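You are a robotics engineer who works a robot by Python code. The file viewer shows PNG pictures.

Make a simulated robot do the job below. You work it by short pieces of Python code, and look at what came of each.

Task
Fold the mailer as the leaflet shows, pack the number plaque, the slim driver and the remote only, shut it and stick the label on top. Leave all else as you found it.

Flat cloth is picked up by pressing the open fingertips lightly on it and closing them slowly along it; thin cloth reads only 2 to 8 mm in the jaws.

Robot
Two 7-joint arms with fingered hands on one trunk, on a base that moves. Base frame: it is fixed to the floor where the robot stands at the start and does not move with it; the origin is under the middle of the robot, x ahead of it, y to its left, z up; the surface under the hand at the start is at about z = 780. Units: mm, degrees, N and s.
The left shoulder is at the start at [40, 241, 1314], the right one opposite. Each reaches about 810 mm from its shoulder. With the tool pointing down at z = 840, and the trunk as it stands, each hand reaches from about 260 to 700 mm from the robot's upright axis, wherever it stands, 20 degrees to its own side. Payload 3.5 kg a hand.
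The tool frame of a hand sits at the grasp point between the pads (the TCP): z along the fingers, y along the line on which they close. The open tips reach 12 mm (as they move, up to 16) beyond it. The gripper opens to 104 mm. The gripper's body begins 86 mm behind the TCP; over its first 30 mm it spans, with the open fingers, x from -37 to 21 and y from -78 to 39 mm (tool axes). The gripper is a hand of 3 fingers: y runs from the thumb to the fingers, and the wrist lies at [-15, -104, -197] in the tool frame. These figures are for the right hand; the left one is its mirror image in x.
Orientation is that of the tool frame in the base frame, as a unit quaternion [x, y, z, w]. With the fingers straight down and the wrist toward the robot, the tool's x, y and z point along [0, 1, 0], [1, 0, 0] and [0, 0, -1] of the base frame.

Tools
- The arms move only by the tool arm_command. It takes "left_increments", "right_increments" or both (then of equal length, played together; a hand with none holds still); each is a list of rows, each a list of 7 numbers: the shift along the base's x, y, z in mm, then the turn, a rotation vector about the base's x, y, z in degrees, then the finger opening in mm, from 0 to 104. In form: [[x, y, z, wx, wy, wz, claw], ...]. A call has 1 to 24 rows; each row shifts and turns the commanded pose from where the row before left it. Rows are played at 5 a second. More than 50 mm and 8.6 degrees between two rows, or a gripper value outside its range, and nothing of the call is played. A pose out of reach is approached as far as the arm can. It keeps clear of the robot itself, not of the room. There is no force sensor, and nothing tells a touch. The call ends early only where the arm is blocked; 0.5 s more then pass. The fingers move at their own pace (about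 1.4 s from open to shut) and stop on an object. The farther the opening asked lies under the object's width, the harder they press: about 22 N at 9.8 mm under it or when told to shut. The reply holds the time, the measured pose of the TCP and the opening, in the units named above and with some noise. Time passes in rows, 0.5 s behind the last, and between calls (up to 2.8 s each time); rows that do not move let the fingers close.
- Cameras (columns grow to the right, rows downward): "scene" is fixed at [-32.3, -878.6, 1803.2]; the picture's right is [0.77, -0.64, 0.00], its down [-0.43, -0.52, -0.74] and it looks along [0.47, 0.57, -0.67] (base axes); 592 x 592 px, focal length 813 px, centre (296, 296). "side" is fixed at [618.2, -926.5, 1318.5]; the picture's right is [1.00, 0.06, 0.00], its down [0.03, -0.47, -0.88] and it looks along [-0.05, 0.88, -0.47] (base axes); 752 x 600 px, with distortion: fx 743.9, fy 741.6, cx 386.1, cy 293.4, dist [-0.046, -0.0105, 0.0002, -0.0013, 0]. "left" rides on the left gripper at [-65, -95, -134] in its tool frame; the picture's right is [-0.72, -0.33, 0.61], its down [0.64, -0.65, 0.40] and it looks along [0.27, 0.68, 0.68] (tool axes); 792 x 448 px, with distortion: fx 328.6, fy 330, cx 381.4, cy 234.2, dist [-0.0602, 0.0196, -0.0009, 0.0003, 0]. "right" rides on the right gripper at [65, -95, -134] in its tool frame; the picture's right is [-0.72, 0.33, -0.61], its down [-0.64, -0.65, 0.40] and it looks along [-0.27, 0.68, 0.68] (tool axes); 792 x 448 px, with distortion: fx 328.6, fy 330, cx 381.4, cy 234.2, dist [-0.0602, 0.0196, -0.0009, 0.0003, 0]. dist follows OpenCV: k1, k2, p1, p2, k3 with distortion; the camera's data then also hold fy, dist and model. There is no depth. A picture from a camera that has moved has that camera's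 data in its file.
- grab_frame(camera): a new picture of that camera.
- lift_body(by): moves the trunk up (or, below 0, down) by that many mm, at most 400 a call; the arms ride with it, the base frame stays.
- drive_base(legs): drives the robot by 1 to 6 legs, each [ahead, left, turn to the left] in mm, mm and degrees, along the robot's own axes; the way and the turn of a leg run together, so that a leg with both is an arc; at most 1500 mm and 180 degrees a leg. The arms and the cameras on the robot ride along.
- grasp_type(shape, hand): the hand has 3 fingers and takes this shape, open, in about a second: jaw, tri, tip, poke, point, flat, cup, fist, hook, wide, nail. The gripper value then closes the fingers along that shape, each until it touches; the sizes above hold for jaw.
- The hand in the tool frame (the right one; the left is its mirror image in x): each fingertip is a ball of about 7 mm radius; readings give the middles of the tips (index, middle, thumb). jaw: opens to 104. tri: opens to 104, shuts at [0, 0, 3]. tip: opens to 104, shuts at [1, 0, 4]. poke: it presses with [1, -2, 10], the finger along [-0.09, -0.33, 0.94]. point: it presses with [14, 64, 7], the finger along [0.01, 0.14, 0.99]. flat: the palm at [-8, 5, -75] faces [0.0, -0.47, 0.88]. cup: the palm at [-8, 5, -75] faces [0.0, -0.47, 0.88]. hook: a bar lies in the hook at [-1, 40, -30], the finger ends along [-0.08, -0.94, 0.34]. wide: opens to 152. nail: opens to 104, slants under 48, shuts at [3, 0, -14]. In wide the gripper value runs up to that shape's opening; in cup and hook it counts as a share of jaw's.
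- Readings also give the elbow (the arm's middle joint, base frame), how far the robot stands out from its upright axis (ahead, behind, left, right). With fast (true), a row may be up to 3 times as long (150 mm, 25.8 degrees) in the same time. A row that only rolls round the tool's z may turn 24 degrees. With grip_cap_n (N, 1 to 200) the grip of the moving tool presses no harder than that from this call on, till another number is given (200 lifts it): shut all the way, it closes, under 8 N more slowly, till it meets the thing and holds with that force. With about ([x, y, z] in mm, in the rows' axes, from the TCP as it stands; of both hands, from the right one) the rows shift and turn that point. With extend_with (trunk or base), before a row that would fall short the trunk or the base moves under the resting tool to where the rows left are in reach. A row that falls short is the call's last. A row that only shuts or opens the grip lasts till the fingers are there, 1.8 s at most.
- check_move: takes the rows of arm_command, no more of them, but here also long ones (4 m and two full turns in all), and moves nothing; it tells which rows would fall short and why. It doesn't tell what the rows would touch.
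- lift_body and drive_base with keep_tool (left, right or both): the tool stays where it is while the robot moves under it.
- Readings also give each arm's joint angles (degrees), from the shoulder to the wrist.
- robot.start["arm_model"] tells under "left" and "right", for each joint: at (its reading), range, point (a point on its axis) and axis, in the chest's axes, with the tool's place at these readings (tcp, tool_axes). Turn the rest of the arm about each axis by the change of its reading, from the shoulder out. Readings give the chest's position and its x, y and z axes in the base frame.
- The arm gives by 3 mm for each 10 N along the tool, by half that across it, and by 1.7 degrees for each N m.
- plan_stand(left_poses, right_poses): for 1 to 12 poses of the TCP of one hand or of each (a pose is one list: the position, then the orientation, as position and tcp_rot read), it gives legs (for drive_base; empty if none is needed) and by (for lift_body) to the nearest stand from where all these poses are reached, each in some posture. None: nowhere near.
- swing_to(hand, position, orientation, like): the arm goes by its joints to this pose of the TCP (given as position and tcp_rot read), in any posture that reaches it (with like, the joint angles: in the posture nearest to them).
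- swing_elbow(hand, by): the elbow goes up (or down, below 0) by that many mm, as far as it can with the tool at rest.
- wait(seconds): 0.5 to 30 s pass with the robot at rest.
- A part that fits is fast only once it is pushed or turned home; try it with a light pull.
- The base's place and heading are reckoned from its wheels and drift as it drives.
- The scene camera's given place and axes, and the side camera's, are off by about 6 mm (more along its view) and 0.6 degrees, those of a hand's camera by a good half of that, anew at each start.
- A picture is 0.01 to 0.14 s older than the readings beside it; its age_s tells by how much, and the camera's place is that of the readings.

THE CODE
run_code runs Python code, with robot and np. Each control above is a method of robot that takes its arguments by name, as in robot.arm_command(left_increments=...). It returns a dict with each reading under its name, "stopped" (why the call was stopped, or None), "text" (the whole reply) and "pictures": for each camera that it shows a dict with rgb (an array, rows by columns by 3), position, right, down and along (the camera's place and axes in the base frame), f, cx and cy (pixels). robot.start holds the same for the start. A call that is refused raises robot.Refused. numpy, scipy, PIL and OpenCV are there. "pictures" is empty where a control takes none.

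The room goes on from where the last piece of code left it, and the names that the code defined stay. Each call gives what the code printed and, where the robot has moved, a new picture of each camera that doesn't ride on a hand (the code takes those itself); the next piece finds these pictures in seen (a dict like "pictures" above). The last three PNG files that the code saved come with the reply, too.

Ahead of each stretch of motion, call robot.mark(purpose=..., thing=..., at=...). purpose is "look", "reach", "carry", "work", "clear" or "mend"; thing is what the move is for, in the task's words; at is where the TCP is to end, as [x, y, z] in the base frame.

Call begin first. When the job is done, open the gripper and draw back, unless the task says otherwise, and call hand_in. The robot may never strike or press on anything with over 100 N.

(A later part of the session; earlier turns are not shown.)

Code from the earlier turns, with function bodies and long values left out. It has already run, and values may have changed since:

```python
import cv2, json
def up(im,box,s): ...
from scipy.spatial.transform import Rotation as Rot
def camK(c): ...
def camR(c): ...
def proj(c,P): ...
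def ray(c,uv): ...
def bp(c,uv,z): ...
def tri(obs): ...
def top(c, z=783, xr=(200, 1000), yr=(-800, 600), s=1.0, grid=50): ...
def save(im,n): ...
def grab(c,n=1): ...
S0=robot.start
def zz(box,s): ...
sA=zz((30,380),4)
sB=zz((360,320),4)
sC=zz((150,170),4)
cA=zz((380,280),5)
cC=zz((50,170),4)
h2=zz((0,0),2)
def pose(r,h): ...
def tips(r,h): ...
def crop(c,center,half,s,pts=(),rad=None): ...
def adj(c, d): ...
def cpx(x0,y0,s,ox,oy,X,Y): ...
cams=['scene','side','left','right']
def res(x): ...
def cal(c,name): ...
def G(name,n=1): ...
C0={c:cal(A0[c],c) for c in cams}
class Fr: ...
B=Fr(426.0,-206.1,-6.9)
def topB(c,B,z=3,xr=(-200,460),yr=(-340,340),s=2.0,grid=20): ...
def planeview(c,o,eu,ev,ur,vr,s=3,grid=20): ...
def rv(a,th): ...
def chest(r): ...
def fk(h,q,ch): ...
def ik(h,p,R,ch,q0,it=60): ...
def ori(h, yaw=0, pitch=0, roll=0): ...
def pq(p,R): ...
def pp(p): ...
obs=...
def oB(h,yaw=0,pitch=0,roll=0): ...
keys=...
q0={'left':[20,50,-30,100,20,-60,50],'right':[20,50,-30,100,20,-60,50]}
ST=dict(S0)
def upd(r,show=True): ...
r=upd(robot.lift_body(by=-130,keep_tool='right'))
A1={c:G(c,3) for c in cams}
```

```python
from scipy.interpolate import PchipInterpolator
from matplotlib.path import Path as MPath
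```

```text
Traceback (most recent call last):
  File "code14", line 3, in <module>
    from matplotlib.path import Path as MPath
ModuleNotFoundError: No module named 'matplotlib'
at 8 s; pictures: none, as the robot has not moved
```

```python
from scipy.interpolate import PchipInterpolator
def M4(R=np.eye(3),t=(0,0,0)):
    T=np.eye(4);T[:3,:3]=R;T[:3,3]=t;return T
def hinge(pt,ax,deg):
    R=rv(np.array(ax,float),np.radians(deg)); pt=np.array(pt,float); return M4(R,pt-R@pt)
def mir(P): return [(x,-y) for x,y in P]
ear=[(90,130.5),(90,209),(93.5,212.5),(157,212.5),(169,188),(172.5,130.5)]
PAN={'base':(None,None,None,[(-86.5,-134),(86.5,-134),(86.5,134),(-86.5,134)]),
'fw':('base',(-86.5,0),(0,1,0),[(-86.5,-130.5),(-86.5,130.5),(-175.5,130.5),(-175.5,-130.5)]),
'bw':('base',(86.5,0),(0,-1,0),[(86.5,-130.5),(86.5,130.5),(174.5,130.5),(174.5,-130.5)]),
'lid':('bw',(174.5,0),(0,-1,0),[(174.5,-122),(174.5,122),(344.5,122),(344.5,-122)]),
'tuck':('lid',(344.5,0),(0,-1,0),[(344.5,-118),(344.5,118),(405,118),(419,112),(425,98),(425,-98),(419,-112),(405,-118)])}
dust=[(177,122),(178,135),(186,152),(200,167),(250,202),(309.5,202),(338,122)]
for s,sg in (('l',1),('r',-1)):
    m=(lambda P:P) if sg>0 else mir
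    PAN['ef'+s]=('fw',(0,130.5*sg),(sg,0,0),m([(-x,y) for x,y in ear]))
    PAN['eb'+s]=('bw',(0,130.5*sg),(sg,0,0),m(ear))
    PAN['s'+s]=('base',(0,134*sg),(sg,0,0),m([(-88,134),(88,134),(88,221.5),(-88,221.5)]))
    PAN['p'+s]=('s'+s,(0,221.5*sg),(sg,0,0),m([(-84,221.5),(84,221.5),(84,228.5),(-84,228.5)]))
    PAN['i'+s]=('p'+s,(0,228.5*sg),(sg,0,0),m([(-84,228.5),(84,228.5),(81,314.5),(-81,314.5)]))
    PAN['d'+s]=('lid',(0,122*sg),(sg,0,0),m(dust))
ANG={k:0. for k in PAN}
def boxT(A,Bf=None):
    Bf=Bf or B; T={}
    for k,(par,pt,ax,poly) in PAN.items():
        if par is None: T[k]=M4(Bf.R,Bf.o)@hinge((86.5,0,1.5),(0,1,0),A.get('base',0))
        else: T[k]=T[par]@hinge((*pt,1.5),ax,A.get(k,0))
    return T
def onp(A,k,X,Y,n=0,Bf=None):
    # world point of the flat-blank point (X,Y) of panel k, n mm off its middle plane (+ = inner face)
    return (boxT(A,Bf)[k]@np.array([X,Y,1.5+n,1]))[:3]
def polys(A,Bf=None):
    T=boxT(A,Bf); return {k:(np.c_[np.array(PAN[k][3]),np.full(len(PAN[k][3]),1.5),np.ones(len(PAN[k][3]))]@T[k].T)[:,:3] for k in PAN}
def caps(h,g,shape='jaw'):
    a=g/104.; L=lambda c,o:np.array(c)*(1-a)+np.array(o)*a
    th=[np.array([2,-28,-88.]),L((1,-20,-48),(1,-42,-50)),L((0,-13,-15),(0,-55,-17)),L((0,-8,3),(0,-59,2))]
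    ix=[np.array([8,30,-76.]),L((7,28,-35),(7,43,-36)),L((6,16,-11),(6,52,-12)),L((6,7,4),(6,59,3))]
    md=[np.array([-11,33,-78.]),L((-11,40,-32),(-11,62,-40)),L((-11,20,-10),(-11,63,-13)),L((-11,7,4),(-11,59,4))]
    C=[('thumb',th[0],th[1],14),('thumb',th[1],th[2],10),('thumb',th[2],th[3],8.3)]
    for n,f in(('index',ix),('middle',md)): C+=[(n,f[0],f[1],9),(n,f[1],f[2],8.5),(n,f[2],f[3],7.3)]
    for x in (8,-22): C+=[('palm',np.array([x-3,-55,-120.]),np.array([x,22,-85.]),16)]
    C+=[('palm',np.array([-22,-65,-105.]),np.array([-22,-10,-95.]),16)]
    C+=[('flange',np.array([-15,-72,-154.]),np.array([-15,-80,-165.]),44),('wrist',np.array([-15,-104,-197.]),np.array([-15,-104.1,-197.]),58),('cam',np.array([65,-95,-134.]),np.array([69,-105,-144.]),18)]
    if h=='left': C=[(n,a_*[-1,1,1],b_*[-1,1,1],r) for n,a_,b_,r in C]
    return C
def spheres(h,p,R,g,shape='jaw',q=None):
    N=[];P=[];Rr=[]
    for n,a,b,r in caps(h,g,shape):
        k=max(2,int(np.linalg.norm(b-a)/5)+1)
        for t in np.linspace(0,1,k): N.append(n);P.append(p+R@(a+(b-a)*t));Rr.append(r)
    if q is not None:
        pts=fk(h,q,chest(ST))[2]
        for t in np.linspace(0,1,12): N.append('forearm');P.append(pts[5]+(pts[3]-pts[5])*t);Rr.append(50)
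    return np.array(N),np.array(P),np.array(Rr,float)
def pdist(P,poly):
    poly=np.array(poly,float); a=poly; b=np.roll(poly,-1,0); d=b-a
    w=P[:,None,:2]-a[None]; t=np.clip((w*d).sum(-1)/(d*d).sum(-1),0,1)
    e=np.linalg.norm(w-t[...,None]*d,axis=-1).min(1)
    cr=d[None,:,0]*w[...,1]-d[None,:,1]*w[...,0]
    ins=(cr>=0).all(1)|(cr<=0).all(1)
    return np.hypot(np.where(ins,0,e),P[:,2]-1.5)-1.5
def clear(h,p,R,g,A,lim=12,Bf=None,shape='jaw',q=None):
    N,P,Rr=spheres(h,p,R,g,shape,q); T=boxT(A,Bf); out={}
    for k in PAN:
        Pl=(P-T[k][:3,3])@T[k][:3,:3]; d=pdist(Pl,PAN[k][3])-Rr
        for n in set(N[d<lim]): out[f'{k}:{n}']=round(float(d[N==n].min()),1)
    d=np.hypot(np.maximum(266-P[:,0],0),np.maximum(P[:,2]-780,0))-Rr
    for n in set(N[d<lim]): out[f'table:{n}']=round(float(d[N==n].min()),1)
    return out
def hh(l,r,ql=None,qr=None):
    N1,P1,R1=spheres('left',*l,q=ql);N2,P2,R2=spheres('right',*r,q=qr)
    d=np.linalg.norm(P1[:,None]-P2[None],axis=-1)-R1[:,None]-R2[None]; i,j=np.unravel_index(d.argmin(),d.shape)
    return round(float(d[i,j]),1),str(N1[i]),str(N2[j])
def draw(c,A=None,hands=(),s=2,box=None,Bf=None,only=None):
    H,W=c['rgb'].shape[:2]; box=box or (0,0,W,H)
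    im=np.ascontiguousarray(up(c['rgb'],box,s)); f=lambda q:(q-np.array(box[:2])+.5)*s-.5
    if A is not None:
        for k,P in polys(A,Bf).items():
            if only and k not in only: continue
            for a,b in zip(P,np.roll(P,-1,0)):
                q=f(proj(c,a+(b-a)*np.linspace(0,1,12)[:,None])); q=q[~np.isnan(q).any(1)]
                if len(q)>1: cv2.polylines(im,[np.round(q*8).astype(np.int32)],False,(0,255,255),1,cv2.LINE_AA,3)
    for hd in hands:
        N,P,Rr=spheres(*hd)
        for pnt,r in zip(P[::2],Rr[::2]):
            q=f(proj(c,pnt))
            if not np.isnan(q).any(): cv2.circle(im,(int(q[0]),int(q[1])),int(r*c['f']/((pnt-c['position'])@c['along'])*s),(0,255,0),1)
    return im
CMD={h:[*pose(ST,h),104.] for h in('left','right')}
def mkrows(keys,v=35,w=7,gs=20,ease=True):
    # keys: {hand:[(p,R,g),...]}, all lists equally long; returns rows per hand
    hs=list(keys); K={h:[tuple(CMD[h])]+[tuple(k) for k in keys[h]] for h in hs}; n=len(K[hs[0]])
    vv=np.broadcast_to(v,(n-1,)); seg=[]
    for i in range(n-1):
        seg.append(max(max(np.linalg.norm(K[h][i+1][0]-K[h][i][0])/vv[i],np.degrees(Rot.from_matrix(K[h][i+1][1]@K[h][i][1].T).magnitude())/w,abs(K[h][i+1][2]-K[h][i][2])/gs,0.05) for h in hs))
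    s=np.r_[0,np.cumsum(seg)]; N=max(1,int(np.ceil(s[-1]+(0.8 if ease and s[-1]>1.5 else 0)-1e-6)))
    while True:
        wt=np.ones(N)
        if ease and N>2: wt[0]=wt[-1]=.6
        u=np.r_[0,np.cumsum(wt)]/wt.sum()*s[-1]; rows={};ok=True;traj={}
        for h in hs:
            P=PchipInterpolator(s,np.array([k[0] for k in K[h]]))(u); g=PchipInterpolator(s,[k[2] for k in K[h]])(u)
            Q=np.array([Rot.from_matrix(k[1]).as_quat() for k in K[h]])
            for i in range(1,n):
                if Q[i]@Q[i-1]<0: Q[i]*=-1
            Rs=Rot.from_quat(PchipInterpolator(s,Q)(u))
            dP=np.diff(P,axis=0); dR=np.degrees((Rs[1:]*Rs[:-1].inv()).as_rotvec())
            if np.linalg.norm(dP,axis=1).max()>49 or np.linalg.norm(dR,axis=1).max()>8.5: ok=False
            rows[h]=np.c_[dP,dR,np.clip(g[1:],0,152)]; traj[h]=[(P[i],Rs[i].as_matrix(),float(g[i])) for i in range(1,N+1)]
        if ok: return rows,traj
        N+=1
def state(hs=('left','right')):
    for h in hs:
        p,R=pose(ST,h); print(f"{h}: box {pp(B.l(p))} err {pp(p-CMD[h][0])} rot {pp(np.degrees(Rot.from_matrix(R@CMD[h][1].T).as_rotvec()))} g {ST[h+'_gripper_width']} q {np.round(ST[h+'_joint angles']).astype(int).tolist()} tips {pp(B.l(tips(ST,h)))}")
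def chk(keys,**kw):
    rows,traj=mkrows(keys,**kw); n=len(next(iter(rows.values())))
    r=robot.check_move(**{h+'_increments':np.round(rows[h][:24],3).tolist() for h in rows}); print(n,'rows;',r['text']); return traj
def go(keys,cap=None,quiet=False,**kw):
    rows,traj=mkrows(keys,**kw); n=len(next(iter(rows.values()))); parts=int(np.ceil(n/24)); cuts=np.linspace(0,n,parts+1).round().astype(int)
    for a,b in zip(cuts[:-1],cuts[1:]):
        args={h+'_increments':np.round(rows[h][a:b],3).tolist() for h in rows}
        if cap is not None: args['grip_cap_n']=cap
        r=upd(robot.arm_command(**args))
        for h in rows: CMD[h]=list(traj[h][b-1])
        extra=[l for l in r['text'].split('\n') if l.split(':')[0] not in S0 and not l.startswith('t:')]
        if extra: print('NOTE',extra)
        if r.get('stopped') or any('reach' in l for l in extra):
            for h in rows: CMD[h]=[*pose(ST,h),CMD[h][2]]
            state(); return False
    if not quiet: print('t',ST['t'],n,'rows'); state()
    return True
def mark(purpose,thing,at): robot.mark(purpose=purpose,thing=thing,at=[float(x) for x in np.round(at)])
def tipoff(h,which,g):
    a=g/104; m=-1 if h=='left' else 1
    return {'thumb':np.array([0,-8-51.3*a,3-a*.6]),'index':np.array([6*m,7+52*a,4-a]),'middle':np.array([-11*m,7+52*a,4]),'fingers':np.array([-2.5*m,7+52*a,4]),'tcp':np.zeros(3)}[which]
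def at(h,which,pw,R,g): return (np.asarray(pw)-R@tipoff(h,which,g),R,g)
save(draw(A1['side'],ANG,[('left',*CMD['left']),('right',*CMD['right'])],2),'a.png')
save(draw(A1['scene'],ANG,[('left',*CMD['left']),('right',*CMD['right'])],2),'b.png')
```

```text
at 8 s; pictures: a.png, b.png
```

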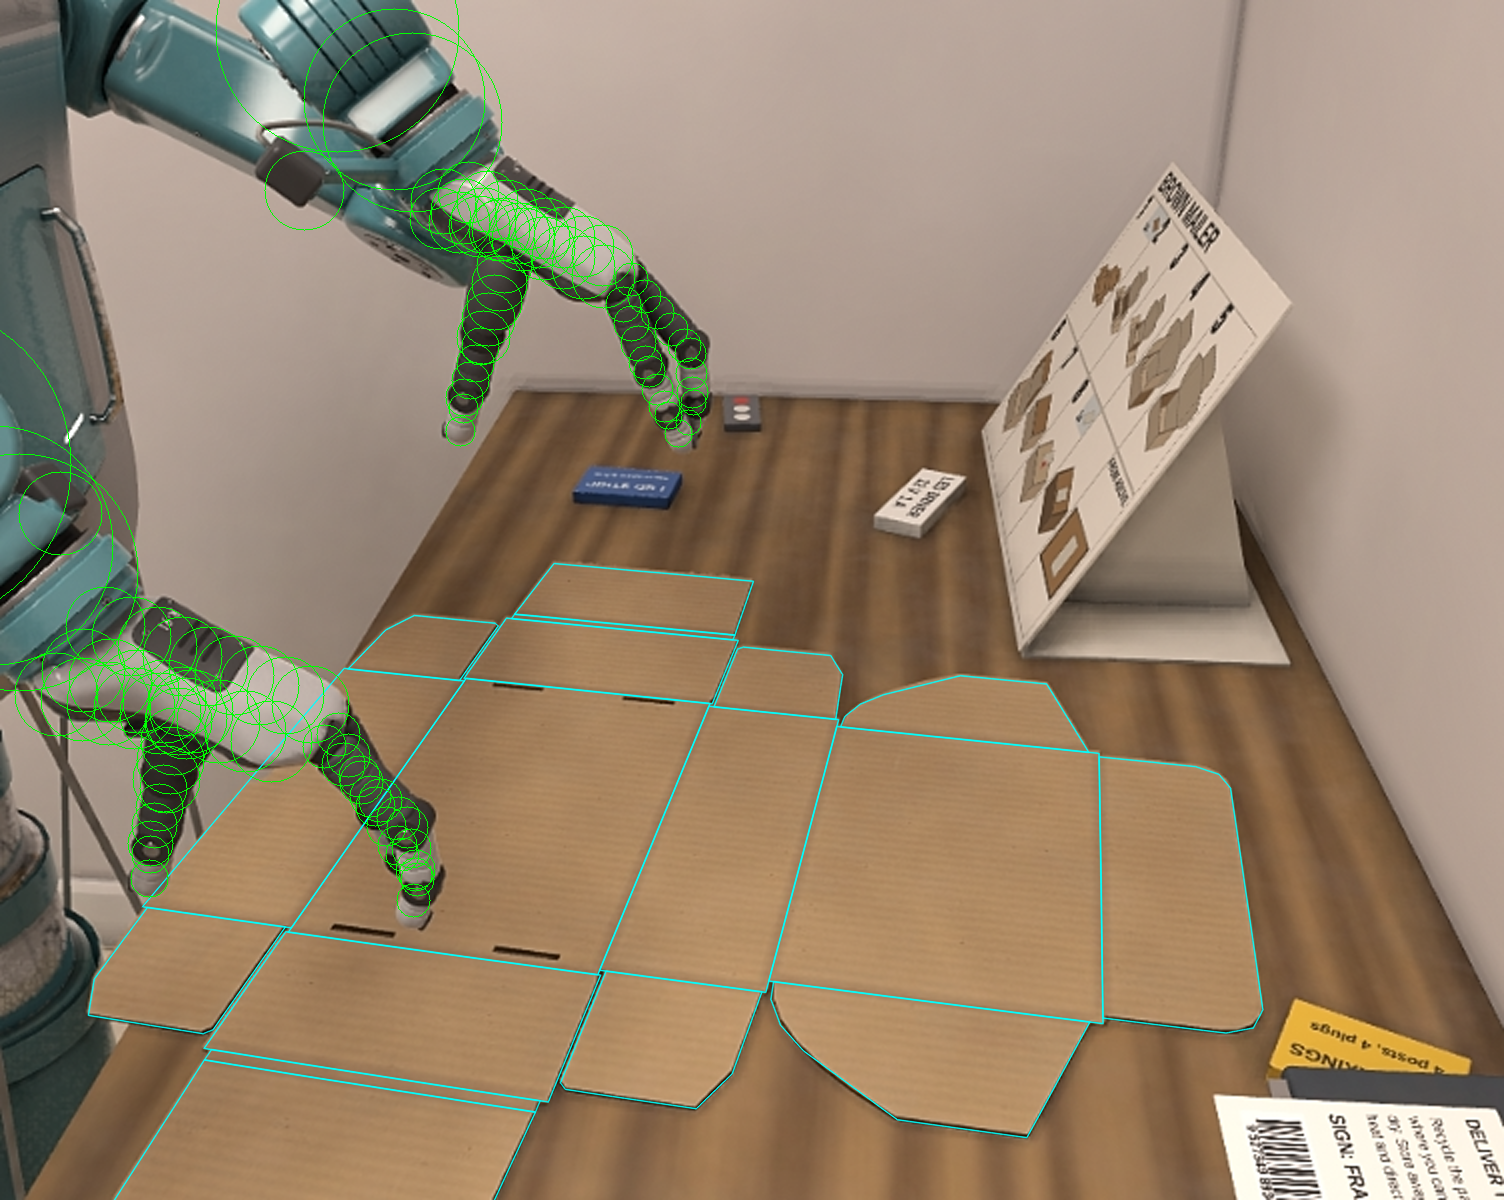

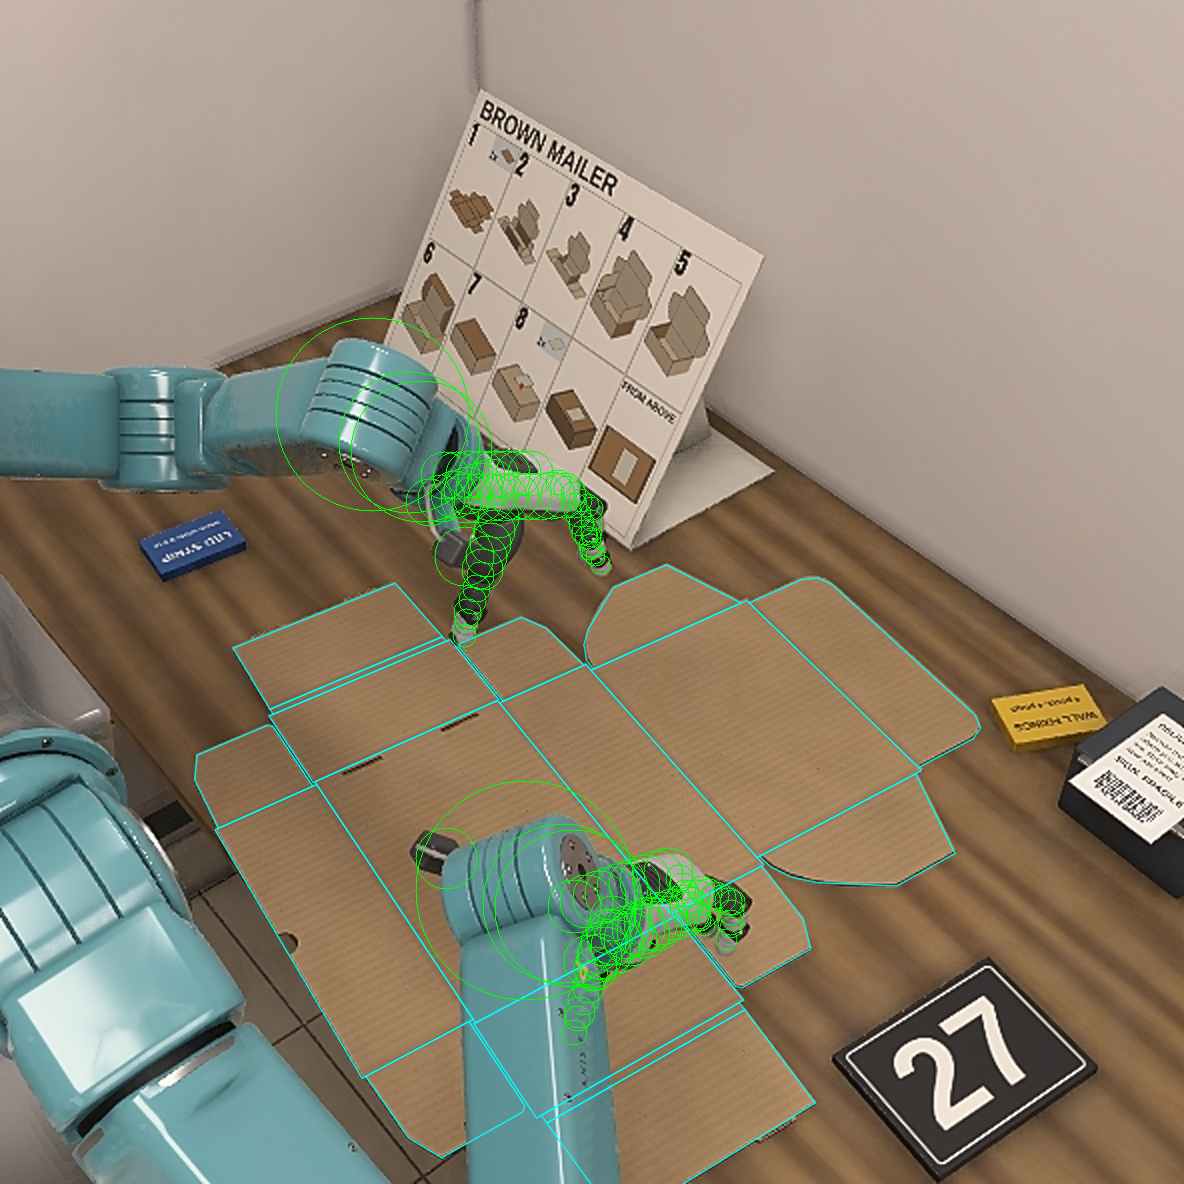

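```python
def chestd(h,p,R,g,q=None):
    N,P,Rr=spheres(h,p,R,g,q=q); c,Rc=chest(ST); Pl=(P-c)@Rc
    lo=np.array([-120,-165,-370]);hi=np.array([185,165,60]); d=np.linalg.norm(np.maximum(np.maximum(lo-Pl,Pl-hi),0),axis=1)-Rr
    return round(float(d.min()),1),str(N[d.argmin()])
def A_(**k): a=dict(ANG); a.update(k); return a
RL=oB('left',-55,10); hold=lambda z,X=10,Y=35,R=RL:at('left','fingers',B.w([X,Y,z+7.3]),R,0)
gF=50
def fwkey(th,r,n,yaw,pitch,roll=0,Y=-112): return at('right','thumb',onp(A_(fw=th),'fw',-86.5-r,Y,-n),oB('right',yaw,pitch,roll),gF)
fwp=[(0,76,26,35,47,-20),(15,74,21,35,45,-18),(35,72,14,35,40,-14),(60,70,10,35,30,-8),(90,68,10,35,20,0),(115,68,10,35,12,0)]
q=ST['right_joint angles']
for a in fwp:
    k=fwkey(*a); q,e=ik('right',k[0],k[1],chest(ST),q)
    print(a[0],pp(k[0]),np.round(q),round(e,1),chestd('right',*k,q=q),clear('right',*k,A_(fw=a[0])),hh(hold(3),k))
print(clear('left',*hold(3),A_(fw=120)),clear('left',*hold(3),A_(bw=115)))
k0=fwkey(*fwp[0]); 
app=[(k0[0]+[15,-45,75],oB('right',28,32,-10),70),(k0[0]+[-30,-5,12],k0[1],gF),k0]
for k in app: print(clear('right',*k,ANG),chestd('right',*k))
tr=chk({'right':app+[fwkey(*a) for a in fwp[1:]]},v=45,w=8)
tr=chk({'left':[hold(60),hold(8)]},v=45,w=8)
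```

```text
0 [265.0, -280.4, 779.7] [  -9.   46.  -68.  111. -105.  -51.  100.] 0.0 (-22.5, 'flange') {'fw:thumb': -0.4, 'fw:index': 7.1, 'efr:thumb': 6.8, 'table:thumb': 6.6, 'table:index': 10.1} (156.5, 'index', 'middle')
15 [265.4, -280.9, 804.2] [ -7.  49. -72. 119. -96. -52.  93.] 0.0 (-22.9, 'flange') {'fw:thumb': -0.1, 'efr:thumb': 7.1, 'table:thumb': 7.5} (154.1, 'index', 'middle')
35 [278.1, -283.0, 833.7] [ -7.  52. -67. 130. -81. -49.  83.] 0.0 (-22.6, 'flange') {'fw:thumb': -1.6, 'efr:thumb': 6.1} (137.8, 'palm', 'index')
60 [305.9, -286.7, 855.6] [ -2.  54. -61. 140. -48. -50.  65.] 0.0 (-22.1, 'flange') {'fw:thumb': -1.3, 'efr:thumb': 6.5} (113.0, 'palm', 'index')
90 [343.0, -291.7, 863.2] [ 11.  55. -56. 141. -13. -54.  56.] 0.0 (-18.0, 'cam') {'fw:thumb': 0.1, 'efr:thumb': 9.9} (90.8, 'palm', 'index')
115 [373.9, -294.5, 856.8] [ 23.  51. -56. 137.   6. -60.  48.] 0.0 (5.7, 'cam') {'fw:thumb': 0.2, 'efr:thumb': 11.3} (78.5, 'index', 'index')
{'base:thumb': -2.6, 'base:index': -0.0, 'base:middle': -0.0, 'fw:thumb': 7.2, 'table:thumb': 0.4, 'table:index': 3.0, 'table:middle': 3.0} {'base:thumb': -2.6, 'base:index': -0.0, 'base:middle': -0.0, 'lid:palm': -4.2, 'lid:flange': 6.0, 'lid:middle': 6.9, 'lid:wrist': 8.2, 'dl:wrist': -3.7, 'dl:flange': 5.6, 'table:thumb': 0.4, 'table:index': 3.0, 'table:middle': 3.0}
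{} (-18.0, 'cam')
{'fw:thumb': 11.5} (-17.7, 'flange')
{'fw:thumb': -0.4, 'fw:index': 7.1, 'efr:thumb': 6.8, 'table:thumb': 6.6, 'table:index': 10.1} (-22.5, 'flange')
18 rows; right hand would fall short: row 1, 2, 3, 4, 5, 6, 7, 8, 9 (row 1: joint 4 at its end (1 is at the shoulder); short by 10.0 mm and 2.0 degrees; another posture of the arm reaches the last pose; with extend_with the robot looks for a place from which the rows are in reach)
right fingertips at the last pose, as now bent (base frame): [[421.0, -263.0, 865.0], [430.0, -278.0, 864.0], [323.0, -322.0, 842.0]]
16 rows; every row is in reach
left fingertips at the last pose, as now bent (base frame): [[455.0, -220.0, 805.0], [470.0, -213.0, 804.0], [406.0, -116.0, 786.0]]
at 8 s; pictures: scene, side
```

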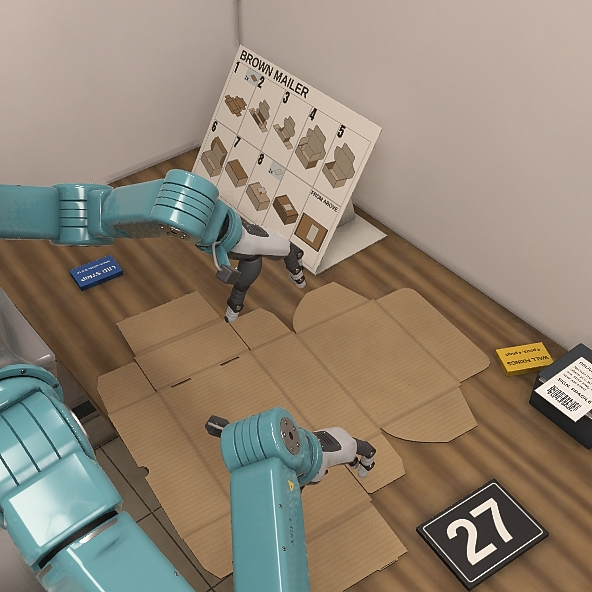

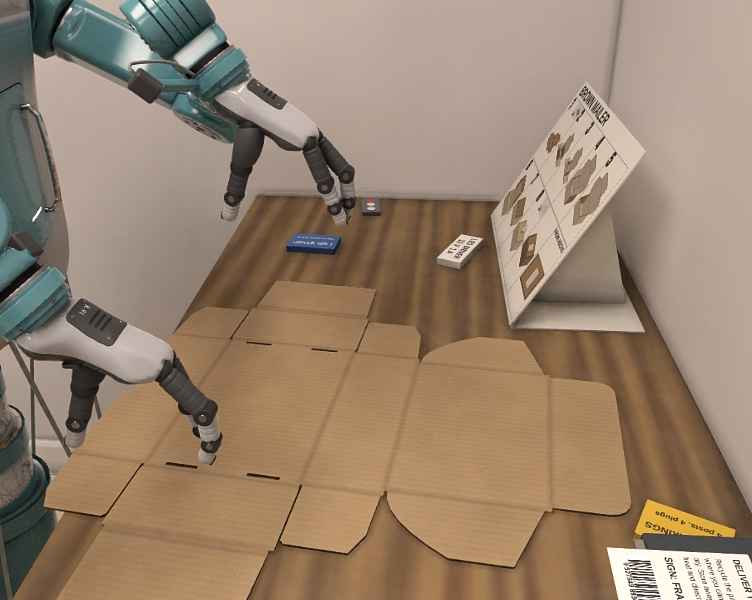

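```python
out=[]
for yaw in (45,55,65,75):
  for pitch in (25,35,45):
    for roll in (-45,-35,-25,-15):
        R=oB('right',yaw,pitch,roll); d=B.R.T@(R@np.array([0,0.0,1])); beta=np.degrees(np.arctan2(d[0],-d[2]))
        n=(9+12.5*np.cos(np.radians(beta)))/np.sin(np.radians(beta))
        k=fwkey(0,76,n+2,yaw,pitch,roll,Y=-105); q,e=ik('right',k[0],k[1],chest(ST),[-9,46,-68,111,-105,-51,100])
        c=clear('right',*k,ANG,q=q); cd=chestd('right',*k,q=q)
        if cd[0]>0 and beta>40: print(yaw,pitch,roll,round(beta),round(n),np.round(q),round(e),cd,c)
```

```text
at 8 s; pictures: none, as the robot has not moved
```

```python
for yaw in (40,50,60,75):
  for pitch in (30,45):
    for roll in (-40,-25,-10):
        R=oB('right',yaw,pitch,roll); d=B.R.T@(R@np.array([0,0.0,1])); beta=np.degrees(np.arctan2(d[0],-d[2]))
        n=(9+12.5*np.cos(np.radians(beta)))/np.sin(np.radians(beta))
        k=fwkey(0,76,n+2,yaw,pitch,roll,Y=-105); q,e=ik('right',k[0],k[1],chest(ST),[-9,46,-68,111,-105,-51,100])
        c=clear('right',*k,ANG,q=q,lim=5); cd=chestd('right',*k,q=q)
        print(yaw,pitch,roll,round(beta),round(n),np.round(q),round(e),cd,c)
def drawbox(im,c,s,lo,hi,o,R):
    V=np.array([[x,y,z] for x in (lo[0],hi[0]) for y in (lo[1],hi[1]) for z in (lo[2],hi[2])],float)
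    for i in range(8):
        for j in range(i):
            if bin(i^j).count('1')==1:
                q=(proj(c,o+(V[i]+(V[j]-V[i])*np.linspace(0,1,20)[:,None])@R.T)+.5)*s-.5; q=q[~np.isnan(q).any(1)]
                if len(q)>1: cv2.polylines(im,[np.round(q).astype(np.int32)],False,(255,0,0),1)
    return im
lo=[-120,-165,-370];hi=[185,165,60]
save(np.hstack([drawbox(draw(A1['scene'],s=1.5),A1['scene'],1.5,lo,hi,*chest(ST))[:880,:500],drawbox(draw(A1['side'],s=1.5),A1['side'],1.5,lo,hi,*chest(ST))[:880,:500],drawbox(draw(C0['side'],s=1.5),C0['side'],1.5,lo,hi,*chest(S0))[:880,:500]]),'a.png')
```

```text
40 30 -40 48 23 [-11.  36. -66. 116. -82. -52.  52.] 0 (-58.0, 'wrist') {'fw:thumb': -0.9, 'fw:index': -7.4, 'fw:middle': -3.1, 'table:index': -7.3, 'table:middle': -0.1}
40 30 -25 38 30 [-10.  42. -64. 120. -74. -46.  64.] 0 (-48.0, 'wrist') {'fw:thumb': -1.7, 'fw:index': -6.8, 'fw:middle': -8.3, 'table:index': -7.3, 'table:middle': -5.3}
40 30 -10 29 41 [ -8.  47. -63. 119. -71. -38.  81.] 0 (-28.0, 'flange') {'fw:thumb': -4.1, 'fw:index': -9.0, 'fw:middle': -7.1, 'table:index': -7.3, 'table:middle': -7.3}
40 45 -40 57 19 [  -5.   44.  -75.  111. -102.  -53.   75.] 0 (-42.4, 'flange') {'fw:thumb': -0.8, 'fw:index': 1.1, 'table:index': 4.1}
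40 45 -25 49 23 [  -3.   47.  -75.  112. -101.  -51.   92.] 0 (-27.3, 'flange') {'fw:thumb': -0.9, 'fw:index': 4.7}
40 45 -10 42 28 [   0.   50.  -76.  112. -100.  -49.  111.] 0 (-16.0, 'palm') {'fw:thumb': -1.6}
50 30 -40 48 23 [ -9.  43. -67. 118. -83. -44.  54.] 0 (-44.7, 'wrist') {'fw:thumb': -0.9, 'fw:index': -7.5, 'fw:middle': -2.9, 'table:index': -7.3, 'table:middle': 0.1}
50 30 -25 37 31 [ -7.  47. -65. 120. -75. -37.  66.] 0 (-34.0, 'flange') {'fw:thumb': -1.7, 'fw:index': -7.5, 'fw:middle': -8.6, 'table:index': -7.3, 'table:middle': -6.0}
50 30 -10 27 44 [ -5.  51. -63. 118. -73. -28.  84.] 0 (-16.0, 'palm') {'fw:thumb': -6.1, 'fw:index': -7.4, 'fw:middle': -6.9, 'efr:thumb': 2.3, 'table:index': -8.5, 'table:middle': -7.3}
50 45 -40 56 19 [   1.   49.  -80.  111. -107.  -47.   83.] 0 (-20.8, 'flange') {'fw:thumb': -0.9, 'fw:index': 0.6, 'table:index': 4.1}
50 45 -25 47 24 [   4.   52.  -80.  112. -106.  -45.  100.] 0 (-16.0, 'palm') {'fw:thumb': -1.3, 'fw:index': 3.5}
50 45 -10 38 30 [   9.   55.  -84.  111. -106.  -45.  120.] 0 (-15.8, 'palm') {'fw:thumb': -1.7, 'fw:index': 2.2, 'fw:middle': 4.8, 'efr:thumb': 3.5}
60 30 -40 48 23 [ -6.  48. -68. 119. -86. -34.  59.] 0 (-32.9, 'flange') {'fw:thumb': -0.8, 'fw:index': -7.2, 'fw:middle': -3.3, 'table:index': -7.3, 'table:middle': -0.3}
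60 30 -25 36 33 [ -4.  51. -65. 120. -78. -27.  71.] 0 (-16.2, 'flange') {'fw:thumb': -1.6, 'fw:index': -8.5, 'fw:middle': -7.1, 'table:index': -7.3, 'table:middle': -7.3}
60 30 -10 24 50 [ -1.  53. -64. 116. -81. -18.  93.] 0 (-5.6, 'palm') {'fw:thumb': -6.3, 'fw:index': -8.0, 'fw:middle': -8.0, 'efr:thumb': -1.3, 'table:index': -8.5, 'table:middle': -8.5}
60 45 -40 54 20 [  10.   54.  -87.  111. -113.  -43.   93.] 0 (-16.0, 'palm') {'fw:thumb': -0.9, 'fw:index': -0.2}
60 45 -25 44 26 [  15.   56.  -89.  111. -113.  -42.  110.] 0 (-16.0, 'palm') {'fw:thumb': -1.2, 'fw:index': 1.5, 'efr:thumb': 4.9}
60 45 -10 33 35 [  23.   57.  -96.  108. -113.  -43.  130.] 0 (-4.8, 'palm') {'fw:thumb': -4.3, 'fw:index': -2.6, 'fw:middle': -0.0, 'efr:thumb': -1.4, 'table:index': 0.4, 'table:middle': 3.0}
75 30 -40 45 25 [  3.  55. -74. 118. -98. -24.  75.] 0 (-16.0, 'palm') {'fw:thumb': -1.2, 'fw:index': -5.6, 'fw:middle': -4.9, 'table:middle': -0.8}
75 30 -25 32 37 [  9.  57. -75. 117. -97. -16.  93.] 0 (-12.5, 'palm') {'fw:thumb': -2.6, 'fw:index': -9.0, 'fw:middle': -7.6, 'efr:thumb': 2.1, 'table:index': 3.0, 'table:middle': -7.3}
75 30 -10 18 68 [  32.   56.  -99.  109. -106.  -21.  126.] 0 (18.2, 'palm') {'fw:thumb': -4.7, 'fw:index': -9.1, 'fw:middle': -9.5, 'efr:thumb': -2.7, 'efr:palm': -5.9, 'table:index': -3.8, 'table:middle': -8.5}
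75 45 -40 49 23 [  29.   57. -104.  108. -125.  -42.  109.] 0 (-16.0, 'palm') {'fw:thumb': -1.0, 'fw:index': 0.7, 'efr:thumb': 3.6}
75 45 -25 36 32 [  36.   57. -110.  107. -125.  -42.  127.] 0 (-7.7, 'palm') {'fw:thumb': -2.4, 'fw:index': -4.6, 'fw:middle': 2.3, 'efr:thumb': 0.2}
75 45 -10 23 52 [  44.   53. -118.  100. -124.  -46.  147.] 0 (15.2, 'palm') {'fw:thumb': 0.9, 'fw:index': -8.7, 'fw:middle': -6.9, 'efr:thumb': -2.2, 'efr:palm': -5.4, 'table:index': 2.1, 'table:middle': -7.3}
at 8 s; pictures: a.png
```

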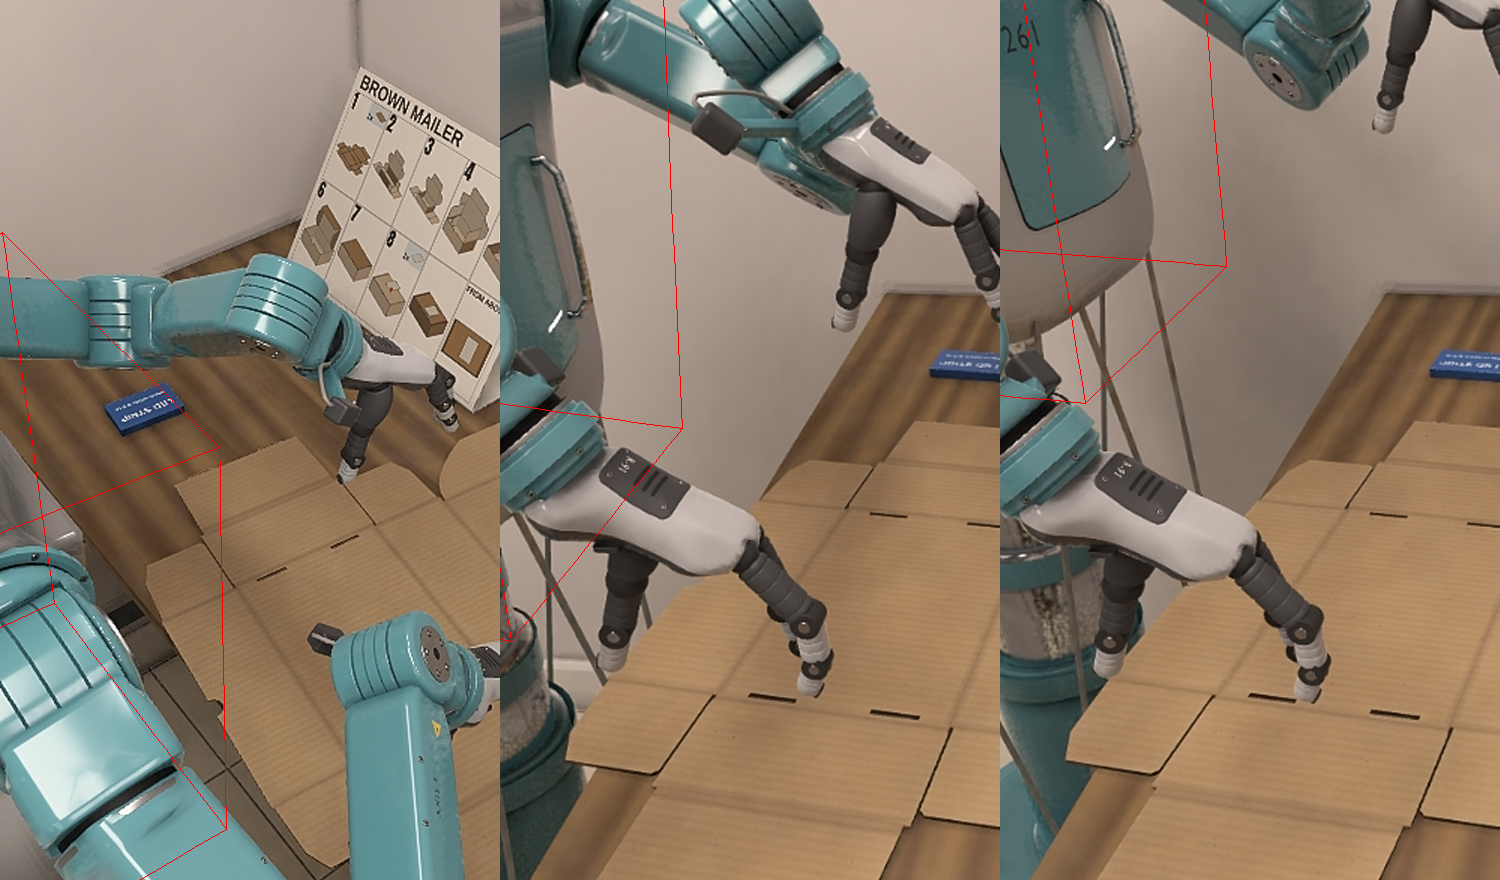

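```python
def chestd(h,p,R,g,q=None):
    N,P,Rr=spheres(h,p,R,g,q=q); c,Rc=chest(ST); Pl=(P-c)@Rc
    lo=np.array([-120,-150,-350]);hi=np.array([140,150,60]); d=np.linalg.norm(np.maximum(np.maximum(lo-Pl,Pl-hi),0),axis=1)-Rr
    return round(float(d.min()),1),str(N[d.argmin()])
def sim(h,traj,A=None,every=1,lim=8,q=None):
    q=ST[h+'_joint angles'] if q is None else q
    for i,k in enumerate(traj):
        q,e=ik(h,k[0],k[1],chest(ST),q,it=20)
        if i%every==0 or i==len(traj)-1: print(i+1,pp(B.l(k[0])),np.round(q).astype(int).tolist(),round(e),chestd(h,*k,q=q),clear(h,*k,A if A is not None else ANG,lim=lim,q=q))
gF=60
fwp=[(0,76,28,45,48,-18),(15,74,22,45,46,-16),(35,72,15,45,40,-12),(60,70,10,45,30,-6),(90,68,10,45,20,0),(115,68,10,45,12,0)]
_fw=fwkey
FW=[fwkey(*a,Y=-110) for a in fwp]
for a,k in zip(fwp,FW): print(a[0],chestd('right',*k),clear('right',*k,A_(fw=a[0])),hh(hold(3),k))
k0=FW[0]
app=[(np.array([310,-385,850.]),oB('right',35,28,-8),85),(k0[0]+[-26,-12,14],k0[1],gF),k0]
tr=chk({'right':app+FW[1:]},v=45,w=8)
sim('right',tr['right'][:11])
```

```text
0 (16.2, 'flange') {'fw:thumb': -1.2, 'efr:thumb': 4.8, 'table:thumb': 6.3} (151.0, 'index', 'middle')
15 (10.1, 'palm') {'fw:thumb': -1.0, 'efr:thumb': 5.6, 'table:thumb': 7.5} (147.2, 'palm', 'middle')
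35 (-17.8, 'cam') {'fw:thumb': -2.8, 'efr:thumb': 5.3} (128.9, 'palm', 'middle')
60 (-18.0, 'cam') {'fw:thumb': -3.1, 'efr:thumb': 6.1} (103.4, 'palm', 'index')
90 (13.2, 'cam') {'fw:thumb': 0.1, 'efr:thumb': 10.1} (77.0, 'palm', 'index')
115 (54.1, 'cam') {'fw:thumb': 0.2} (63.1, 'index', 'index')
19 rows; right hand would fall short: row 2, 3, 4, 5, 6, 7, 8, 9, 10 (row 2: joint 4 at its end (1 is at the shoulder); short by 10.0 mm and 5.0 degrees; another posture of the arm reaches the last pose; with extend_with the robot looks for a place from which the rows are in reach)
right fingertips at the last pose, as now bent (base frame): [[416.0, -246.0, 866.0], [427.0, -258.0, 865.0], [329.0, -321.0, 843.0]]
1 [-19.5, -240.3, 127.7] [7, 68, -23, 143, 27, -72, 57] 0 (98.6, 'cam') {}
2 [-28.9, -237.2, 119.4] [-1, 72, -22, 144, 19, -62, 59] 4 (85.2, 'cam') {}
3 [-39.8, -231.3, 110.4] [-9, 75, -22, 144, 7, -54, 62] 10 (74.1, 'cam') {}
4 [-52.3, -223.0, 100.7] [-16, 76, -23, 144, -6, -47, 67] 8 (65.7, 'cam') {}
5 [-65.8, -212.9, 90.5] [-21, 75, -25, 144, -21, -42, 71] 0 (60.3, 'cam') {}
6 [-80.4, -201.8, 79.8] [-25, 72, -27, 141, -37, -38, 76] 0 (57.1, 'cam') {}
7 [-95.7, -190.0, 68.6] [-29, 68, -29, 138, -54, -33, 83] 0 (53.1, 'cam') {}
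8 [-117.6, -171.8, 56.6] [-32, 63, -32, 133, -79, -30, 95] 0 (45.3, 'cam') {}
9 [-144.1, -147.3, 43.7] [-27, 60, -44, 127, -103, -35, 109] 0 (33.5, 'cam') {'efr:thumb': 3.8}
10 [-166.6, -122.1, 29.9] [-18, 57, -58, 120, -114, -42, 113] 0 (16.1, 'palm') {'fw:thumb': 5.9, 'efr:thumb': -2.6}
11 [-177.0, -101.8, 15.5] [-11, 54, -67, 115, -116, -46, 112] 0 (-0.4, 'palm') {}
at 8 s; pictures: scene, side
```

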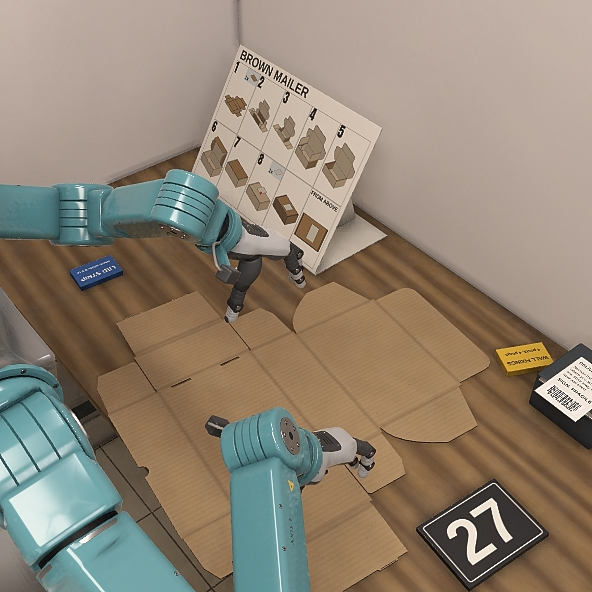

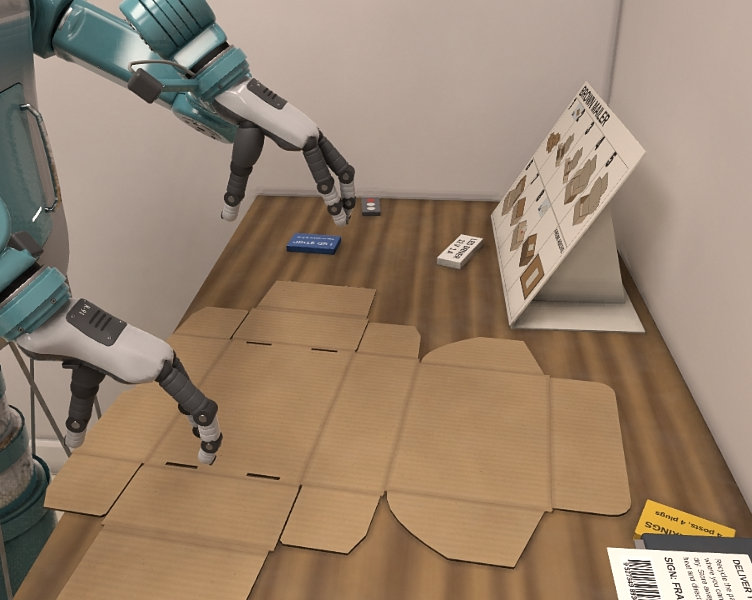

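```python
gF=76
fwp=[(0,76,30,48,46,-18),(15,74,24,52,45,-16),(35,72,18,58,40,-14),(60,70,12,58,30,-8),(90,68,10.5,50,20,-3),(115,68,10,42,12,0)]
FW=[fwkey(*a,Y=-110) for a in fwp]
for a,k in zip(fwp,FW): print(a[0],chestd('right',*k),clear('right',*k,A_(fw=a[0])),hh(hold(3),k))
k0=FW[0]
app=[(np.array([372,-405,862.]),oB('right',25,17,-4),95),(np.array([285,-335,828.]),oB('right',44,40,-14),82),(k0[0]+[-20,-14,14],k0[1],gF),k0]
tr=chk({'right':app+FW[1:]},v=45,w=8)
sim('right',tr['right'][:14])
```

```text
0 (12.2, 'flange') {'fw:thumb': -2.6, 'efr:thumb': 4.4, 'table:thumb': 6.4} (140.2, 'index', 'middle')
15 (18.8, 'palm') {'fw:thumb': -2.2, 'efr:thumb': 4.2, 'table:thumb': 8.0} (136.8, 'cam', 'index')
35 (8.9, 'cam') {'fw:thumb': -2.5, 'efr:thumb': 4.5} (121.9, 'cam', 'index')
60 (2.9, 'cam') {'fw:thumb': -2.7, 'efr:thumb': 6.1} (91.5, 'palm', 'middle')
90 (16.1, 'cam') {'fw:thumb': 0.6, 'efr:thumb': 11.1} (61.6, 'palm', 'index')
115 (60.2, 'cam') {'fw:thumb': 0.2} (52.0, 'index', 'index')
17 rows; every row is in reach
right fingertips at the last pose, as now bent (base frame): [[426.0, -245.0, 868.0], [436.0, -258.0, 867.0], [335.0, -316.0, 844.0]]
1 [-16.0, -234.5, 121.3] [8, 65, -25, 142, 24, -72, 56] 0 (98.6, 'cam') {}
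2 [-19.8, -223.8, 104.3] [2, 66, -27, 142, 14, -63, 55] 0 (84.8, 'cam') {}
3 [-25.4, -212.1, 89.8] [-4, 66, -29, 141, 3, -53, 56] 0 (72.7, 'cam') {}
4 [-32.8, -199.7, 78.6] [-9, 65, -30, 139, -9, -45, 57] 0 (62.5, 'cam') {}
5 [-48.9, -188.0, 70.8] [-17, 63, -28, 137, -25, -36, 62] 0 (52.8, 'cam') {}
6 [-72.5, -175.9, 64.4] [-27, 59, -24, 135, -44, -25, 68] 0 (48.6, 'cam') {}
7 [-99.3, -161.9, 57.4] [-37, 47, -15, 132, -66, -10, 76] 0 (44.8, 'cam') {}
8 [-125.4, -144.2, 47.6] [-44, 19, -1, 127, -73, 21, 65] 0 (37.4, 'cam') {'efr:thumb': 4.5}
9 [-157.9, -114.9, 30.6] [-46, 10, -1, 121, -63, 33, 43] 0 (22.7, 'palm') {'fw:thumb': 4.6, 'efr:thumb': -6.4}
10 [-156.5, -84.8, 7.7] [-42, 8, -6, 114, -60, 33, 35] 0 (14.8, 'flange') {'fw:thumb': 0.0, 'efr:thumb': 5.0}
11 [-152.5, -80.0, 36.1] [-40, 21, -12, 122, -63, 24, 48] 0 (17.0, 'cam') {'fw:thumb': -7.2}
12 [-140.8, -77.5, 63.6] [-22, 52, -37, 131, -71, -7, 76] 0 (9.3, 'cam') {}
13 [-120.0, -76.1, 79.0] [6, 63, -60, 137, -37, -24, 59] 0 (4.6, 'cam') {}
14 [-97.1, -75.9, 84.8] [19, 62, -67, 139, -17, -33, 51] 0 (3.1, 'cam') {}
at 8 s; pictures: scene, side
```

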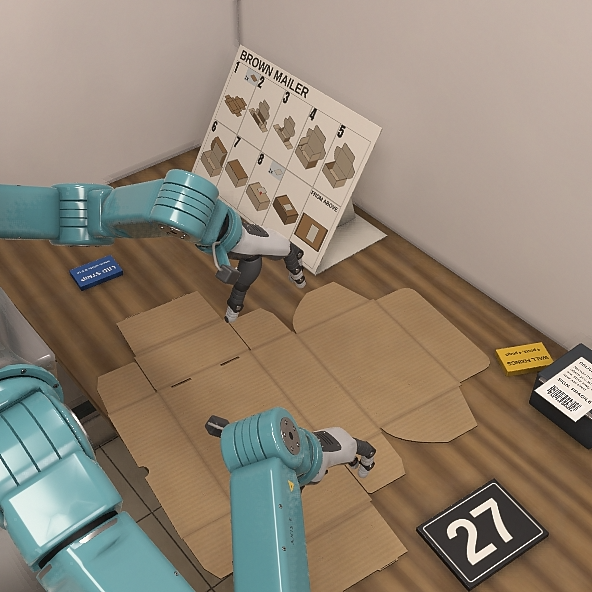

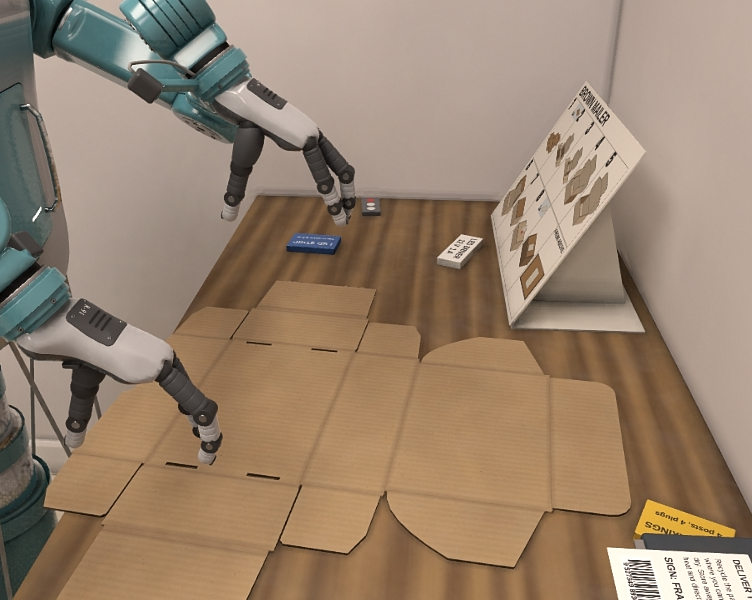

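```python
def holdL(z,X=15,Y=45,yaw=-75,pitch=0,roll=0,g=40): return (B.w([X,Y,z+11.0]),oB('left',yaw,pitch,roll),g)
app=[(np.array([368,-405,864.]),oB('right',25,17,-4),95),(np.array([266,-335,842.]),oB('right',44,40,-14),82),(k0[0]+[-26,-12,18],k0[1],gF)]
Lk=[holdL(170,28,15,-25,0,0,85),holdL(60,18,38,-62,0,0,50),holdL(6)]
tr=chk({'right':app,'left':Lk},v=40,w=8)
for a,b in zip(tr['left'],tr['right']): print(hh(a,b),clear('right',*b,ANG,lim=6),chestd('right',*b))
print([hh(holdL(3),k) for k in FW])
```

```text
12 rows; every row is in reach
left fingertips at the last pose, as now bent (base frame): [[447.0, -221.0, 794.0], [464.0, -220.0, 793.0], [437.0, -105.0, 795.0]]
right fingertips at the last pose, as now bent (base frame): [[261.0, -240.0, 837.0], [272.0, -251.0, 843.0], [220.0, -317.0, 760.0]]
(142.1, 'cam', 'wrist') {} (101.2, 'cam')
(160.9, 'cam', 'wrist') {} (90.3, 'cam')
(181.2, 'cam', 'wrist') {} (79.5, 'cam')
(187.1, 'index', 'middle') {} (69.4, 'cam')
(173.4, 'index', 'index') {} (60.4, 'cam')
(161.8, 'index', 'index') {} (50.8, 'cam')
(158.5, 'index', 'index') {} (47.3, 'cam')
(163.6, 'index', 'index') {} (46.1, 'cam')
(171.9, 'index', 'middle') {} (42.8, 'cam')
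(173.2, 'index', 'middle') {} (33.5, 'cam')
(171.4, 'index', 'middle') {'fw:thumb': 4.7, 'efr:thumb': -0.7} (14.8, 'palm')
(170.6, 'index', 'middle') {} (0.1, 'palm')
[(142.7, 'index', 'middle'), (142.7, 'palm', 'middle'), (128.8, 'palm', 'middle'), (96.3, 'palm', 'middle'), (63.3, 'palm', 'index'), (46.7, 'index', 'index')]
at 8 s; pictures: scene, side
```

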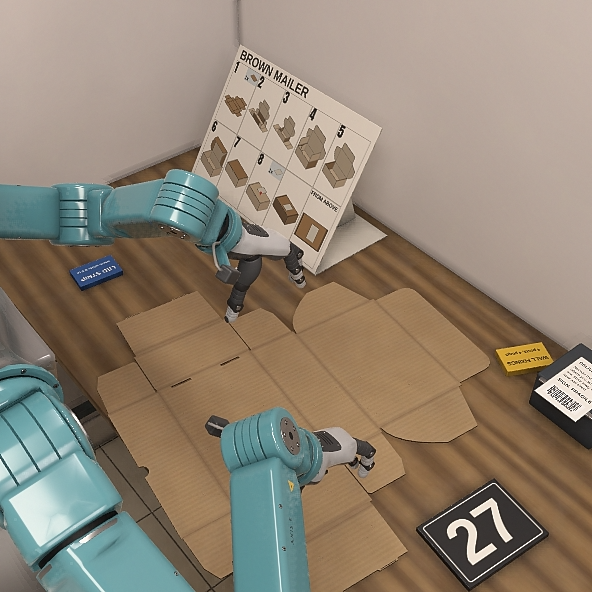

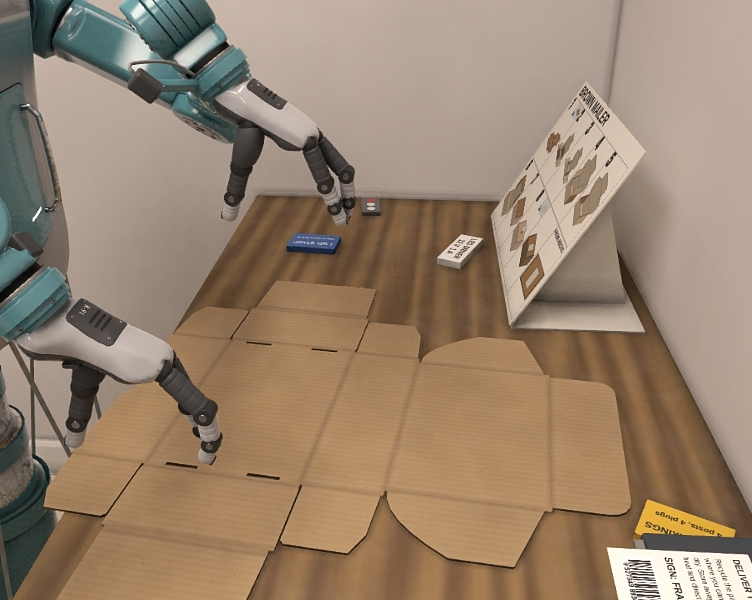

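```python
app=[(np.array([362,-405,868.]),oB('right',25,17,-4),95),(np.array([252,-335,848.]),oB('right',45,40,-14),82),(k0[0]+[-24,-14,20],k0[1],gF)]
rows,tr=mkrows({'right':app,'left':Lk},v=40,w=8)
print([clear('right',*b,ANG,lim=6) for b in tr['right']])
mark('reach','mailer front wall',app[-1][0])
go({'right':app,'left':Lk},v=40,w=8)
def hd(h): return (h,*pose(ST,h),ST[h+'_gripper_width'])
def look(A=None,cs=('side','left','right'),s=2,hands=False,n=1,only=None):
    global LK
    LK={c:G(c,n) for c in cams}
    for c,f in zip(cs,'abc'): save(draw(LK[c],A,[hd('left'),hd('right')] if hands else [],s,only=only),f+'.png')
look(ANG,hands=False)
```

```text
[{}, {}, {}, {}, {}, {}, {}, {}, {}, {}, {'efr:thumb': 4.4}, {'fw:thumb': 3.6}]
STOPPED: stopped in row 10 (right hand): the arm was blocked; the commanded pose is now the measured one
NOTE ["left joints allow a turn about the tool's z of: [170.0, -80.0]", "right joints allow a turn about the tool's z of: [60.0, -40.0]", 'stopped in row 10 (right hand): the arm was blocked; the commanded pose is now the measured one']
left: box [19.1, 29.9, 113.8] err [0.0, 0.0, 0.0] rot [0.0, 0.0, 0.0] g 55.8 q [66, 26, -76, 107, 50, -63, 22] tips [[38.2, -1.1, 109.9], [50.0, 11.9, 110.3], [-3.1, 55.9, 110.8]]
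right: box [-116.7, -173.5, 82.7] err [0.0, 0.0, 0.0] rot [0.0, 0.0, 0.0] g 72.2 q [-46, 51, -10, 140, -52, -15, 65] tips [[-94.0, -144.0, 98.6], [-80.2, -152.4, 106.0], [-137.0, -195.3, 59.7]]
at 11 s; pictures: scene, side, a.png, b.png, c.png
```

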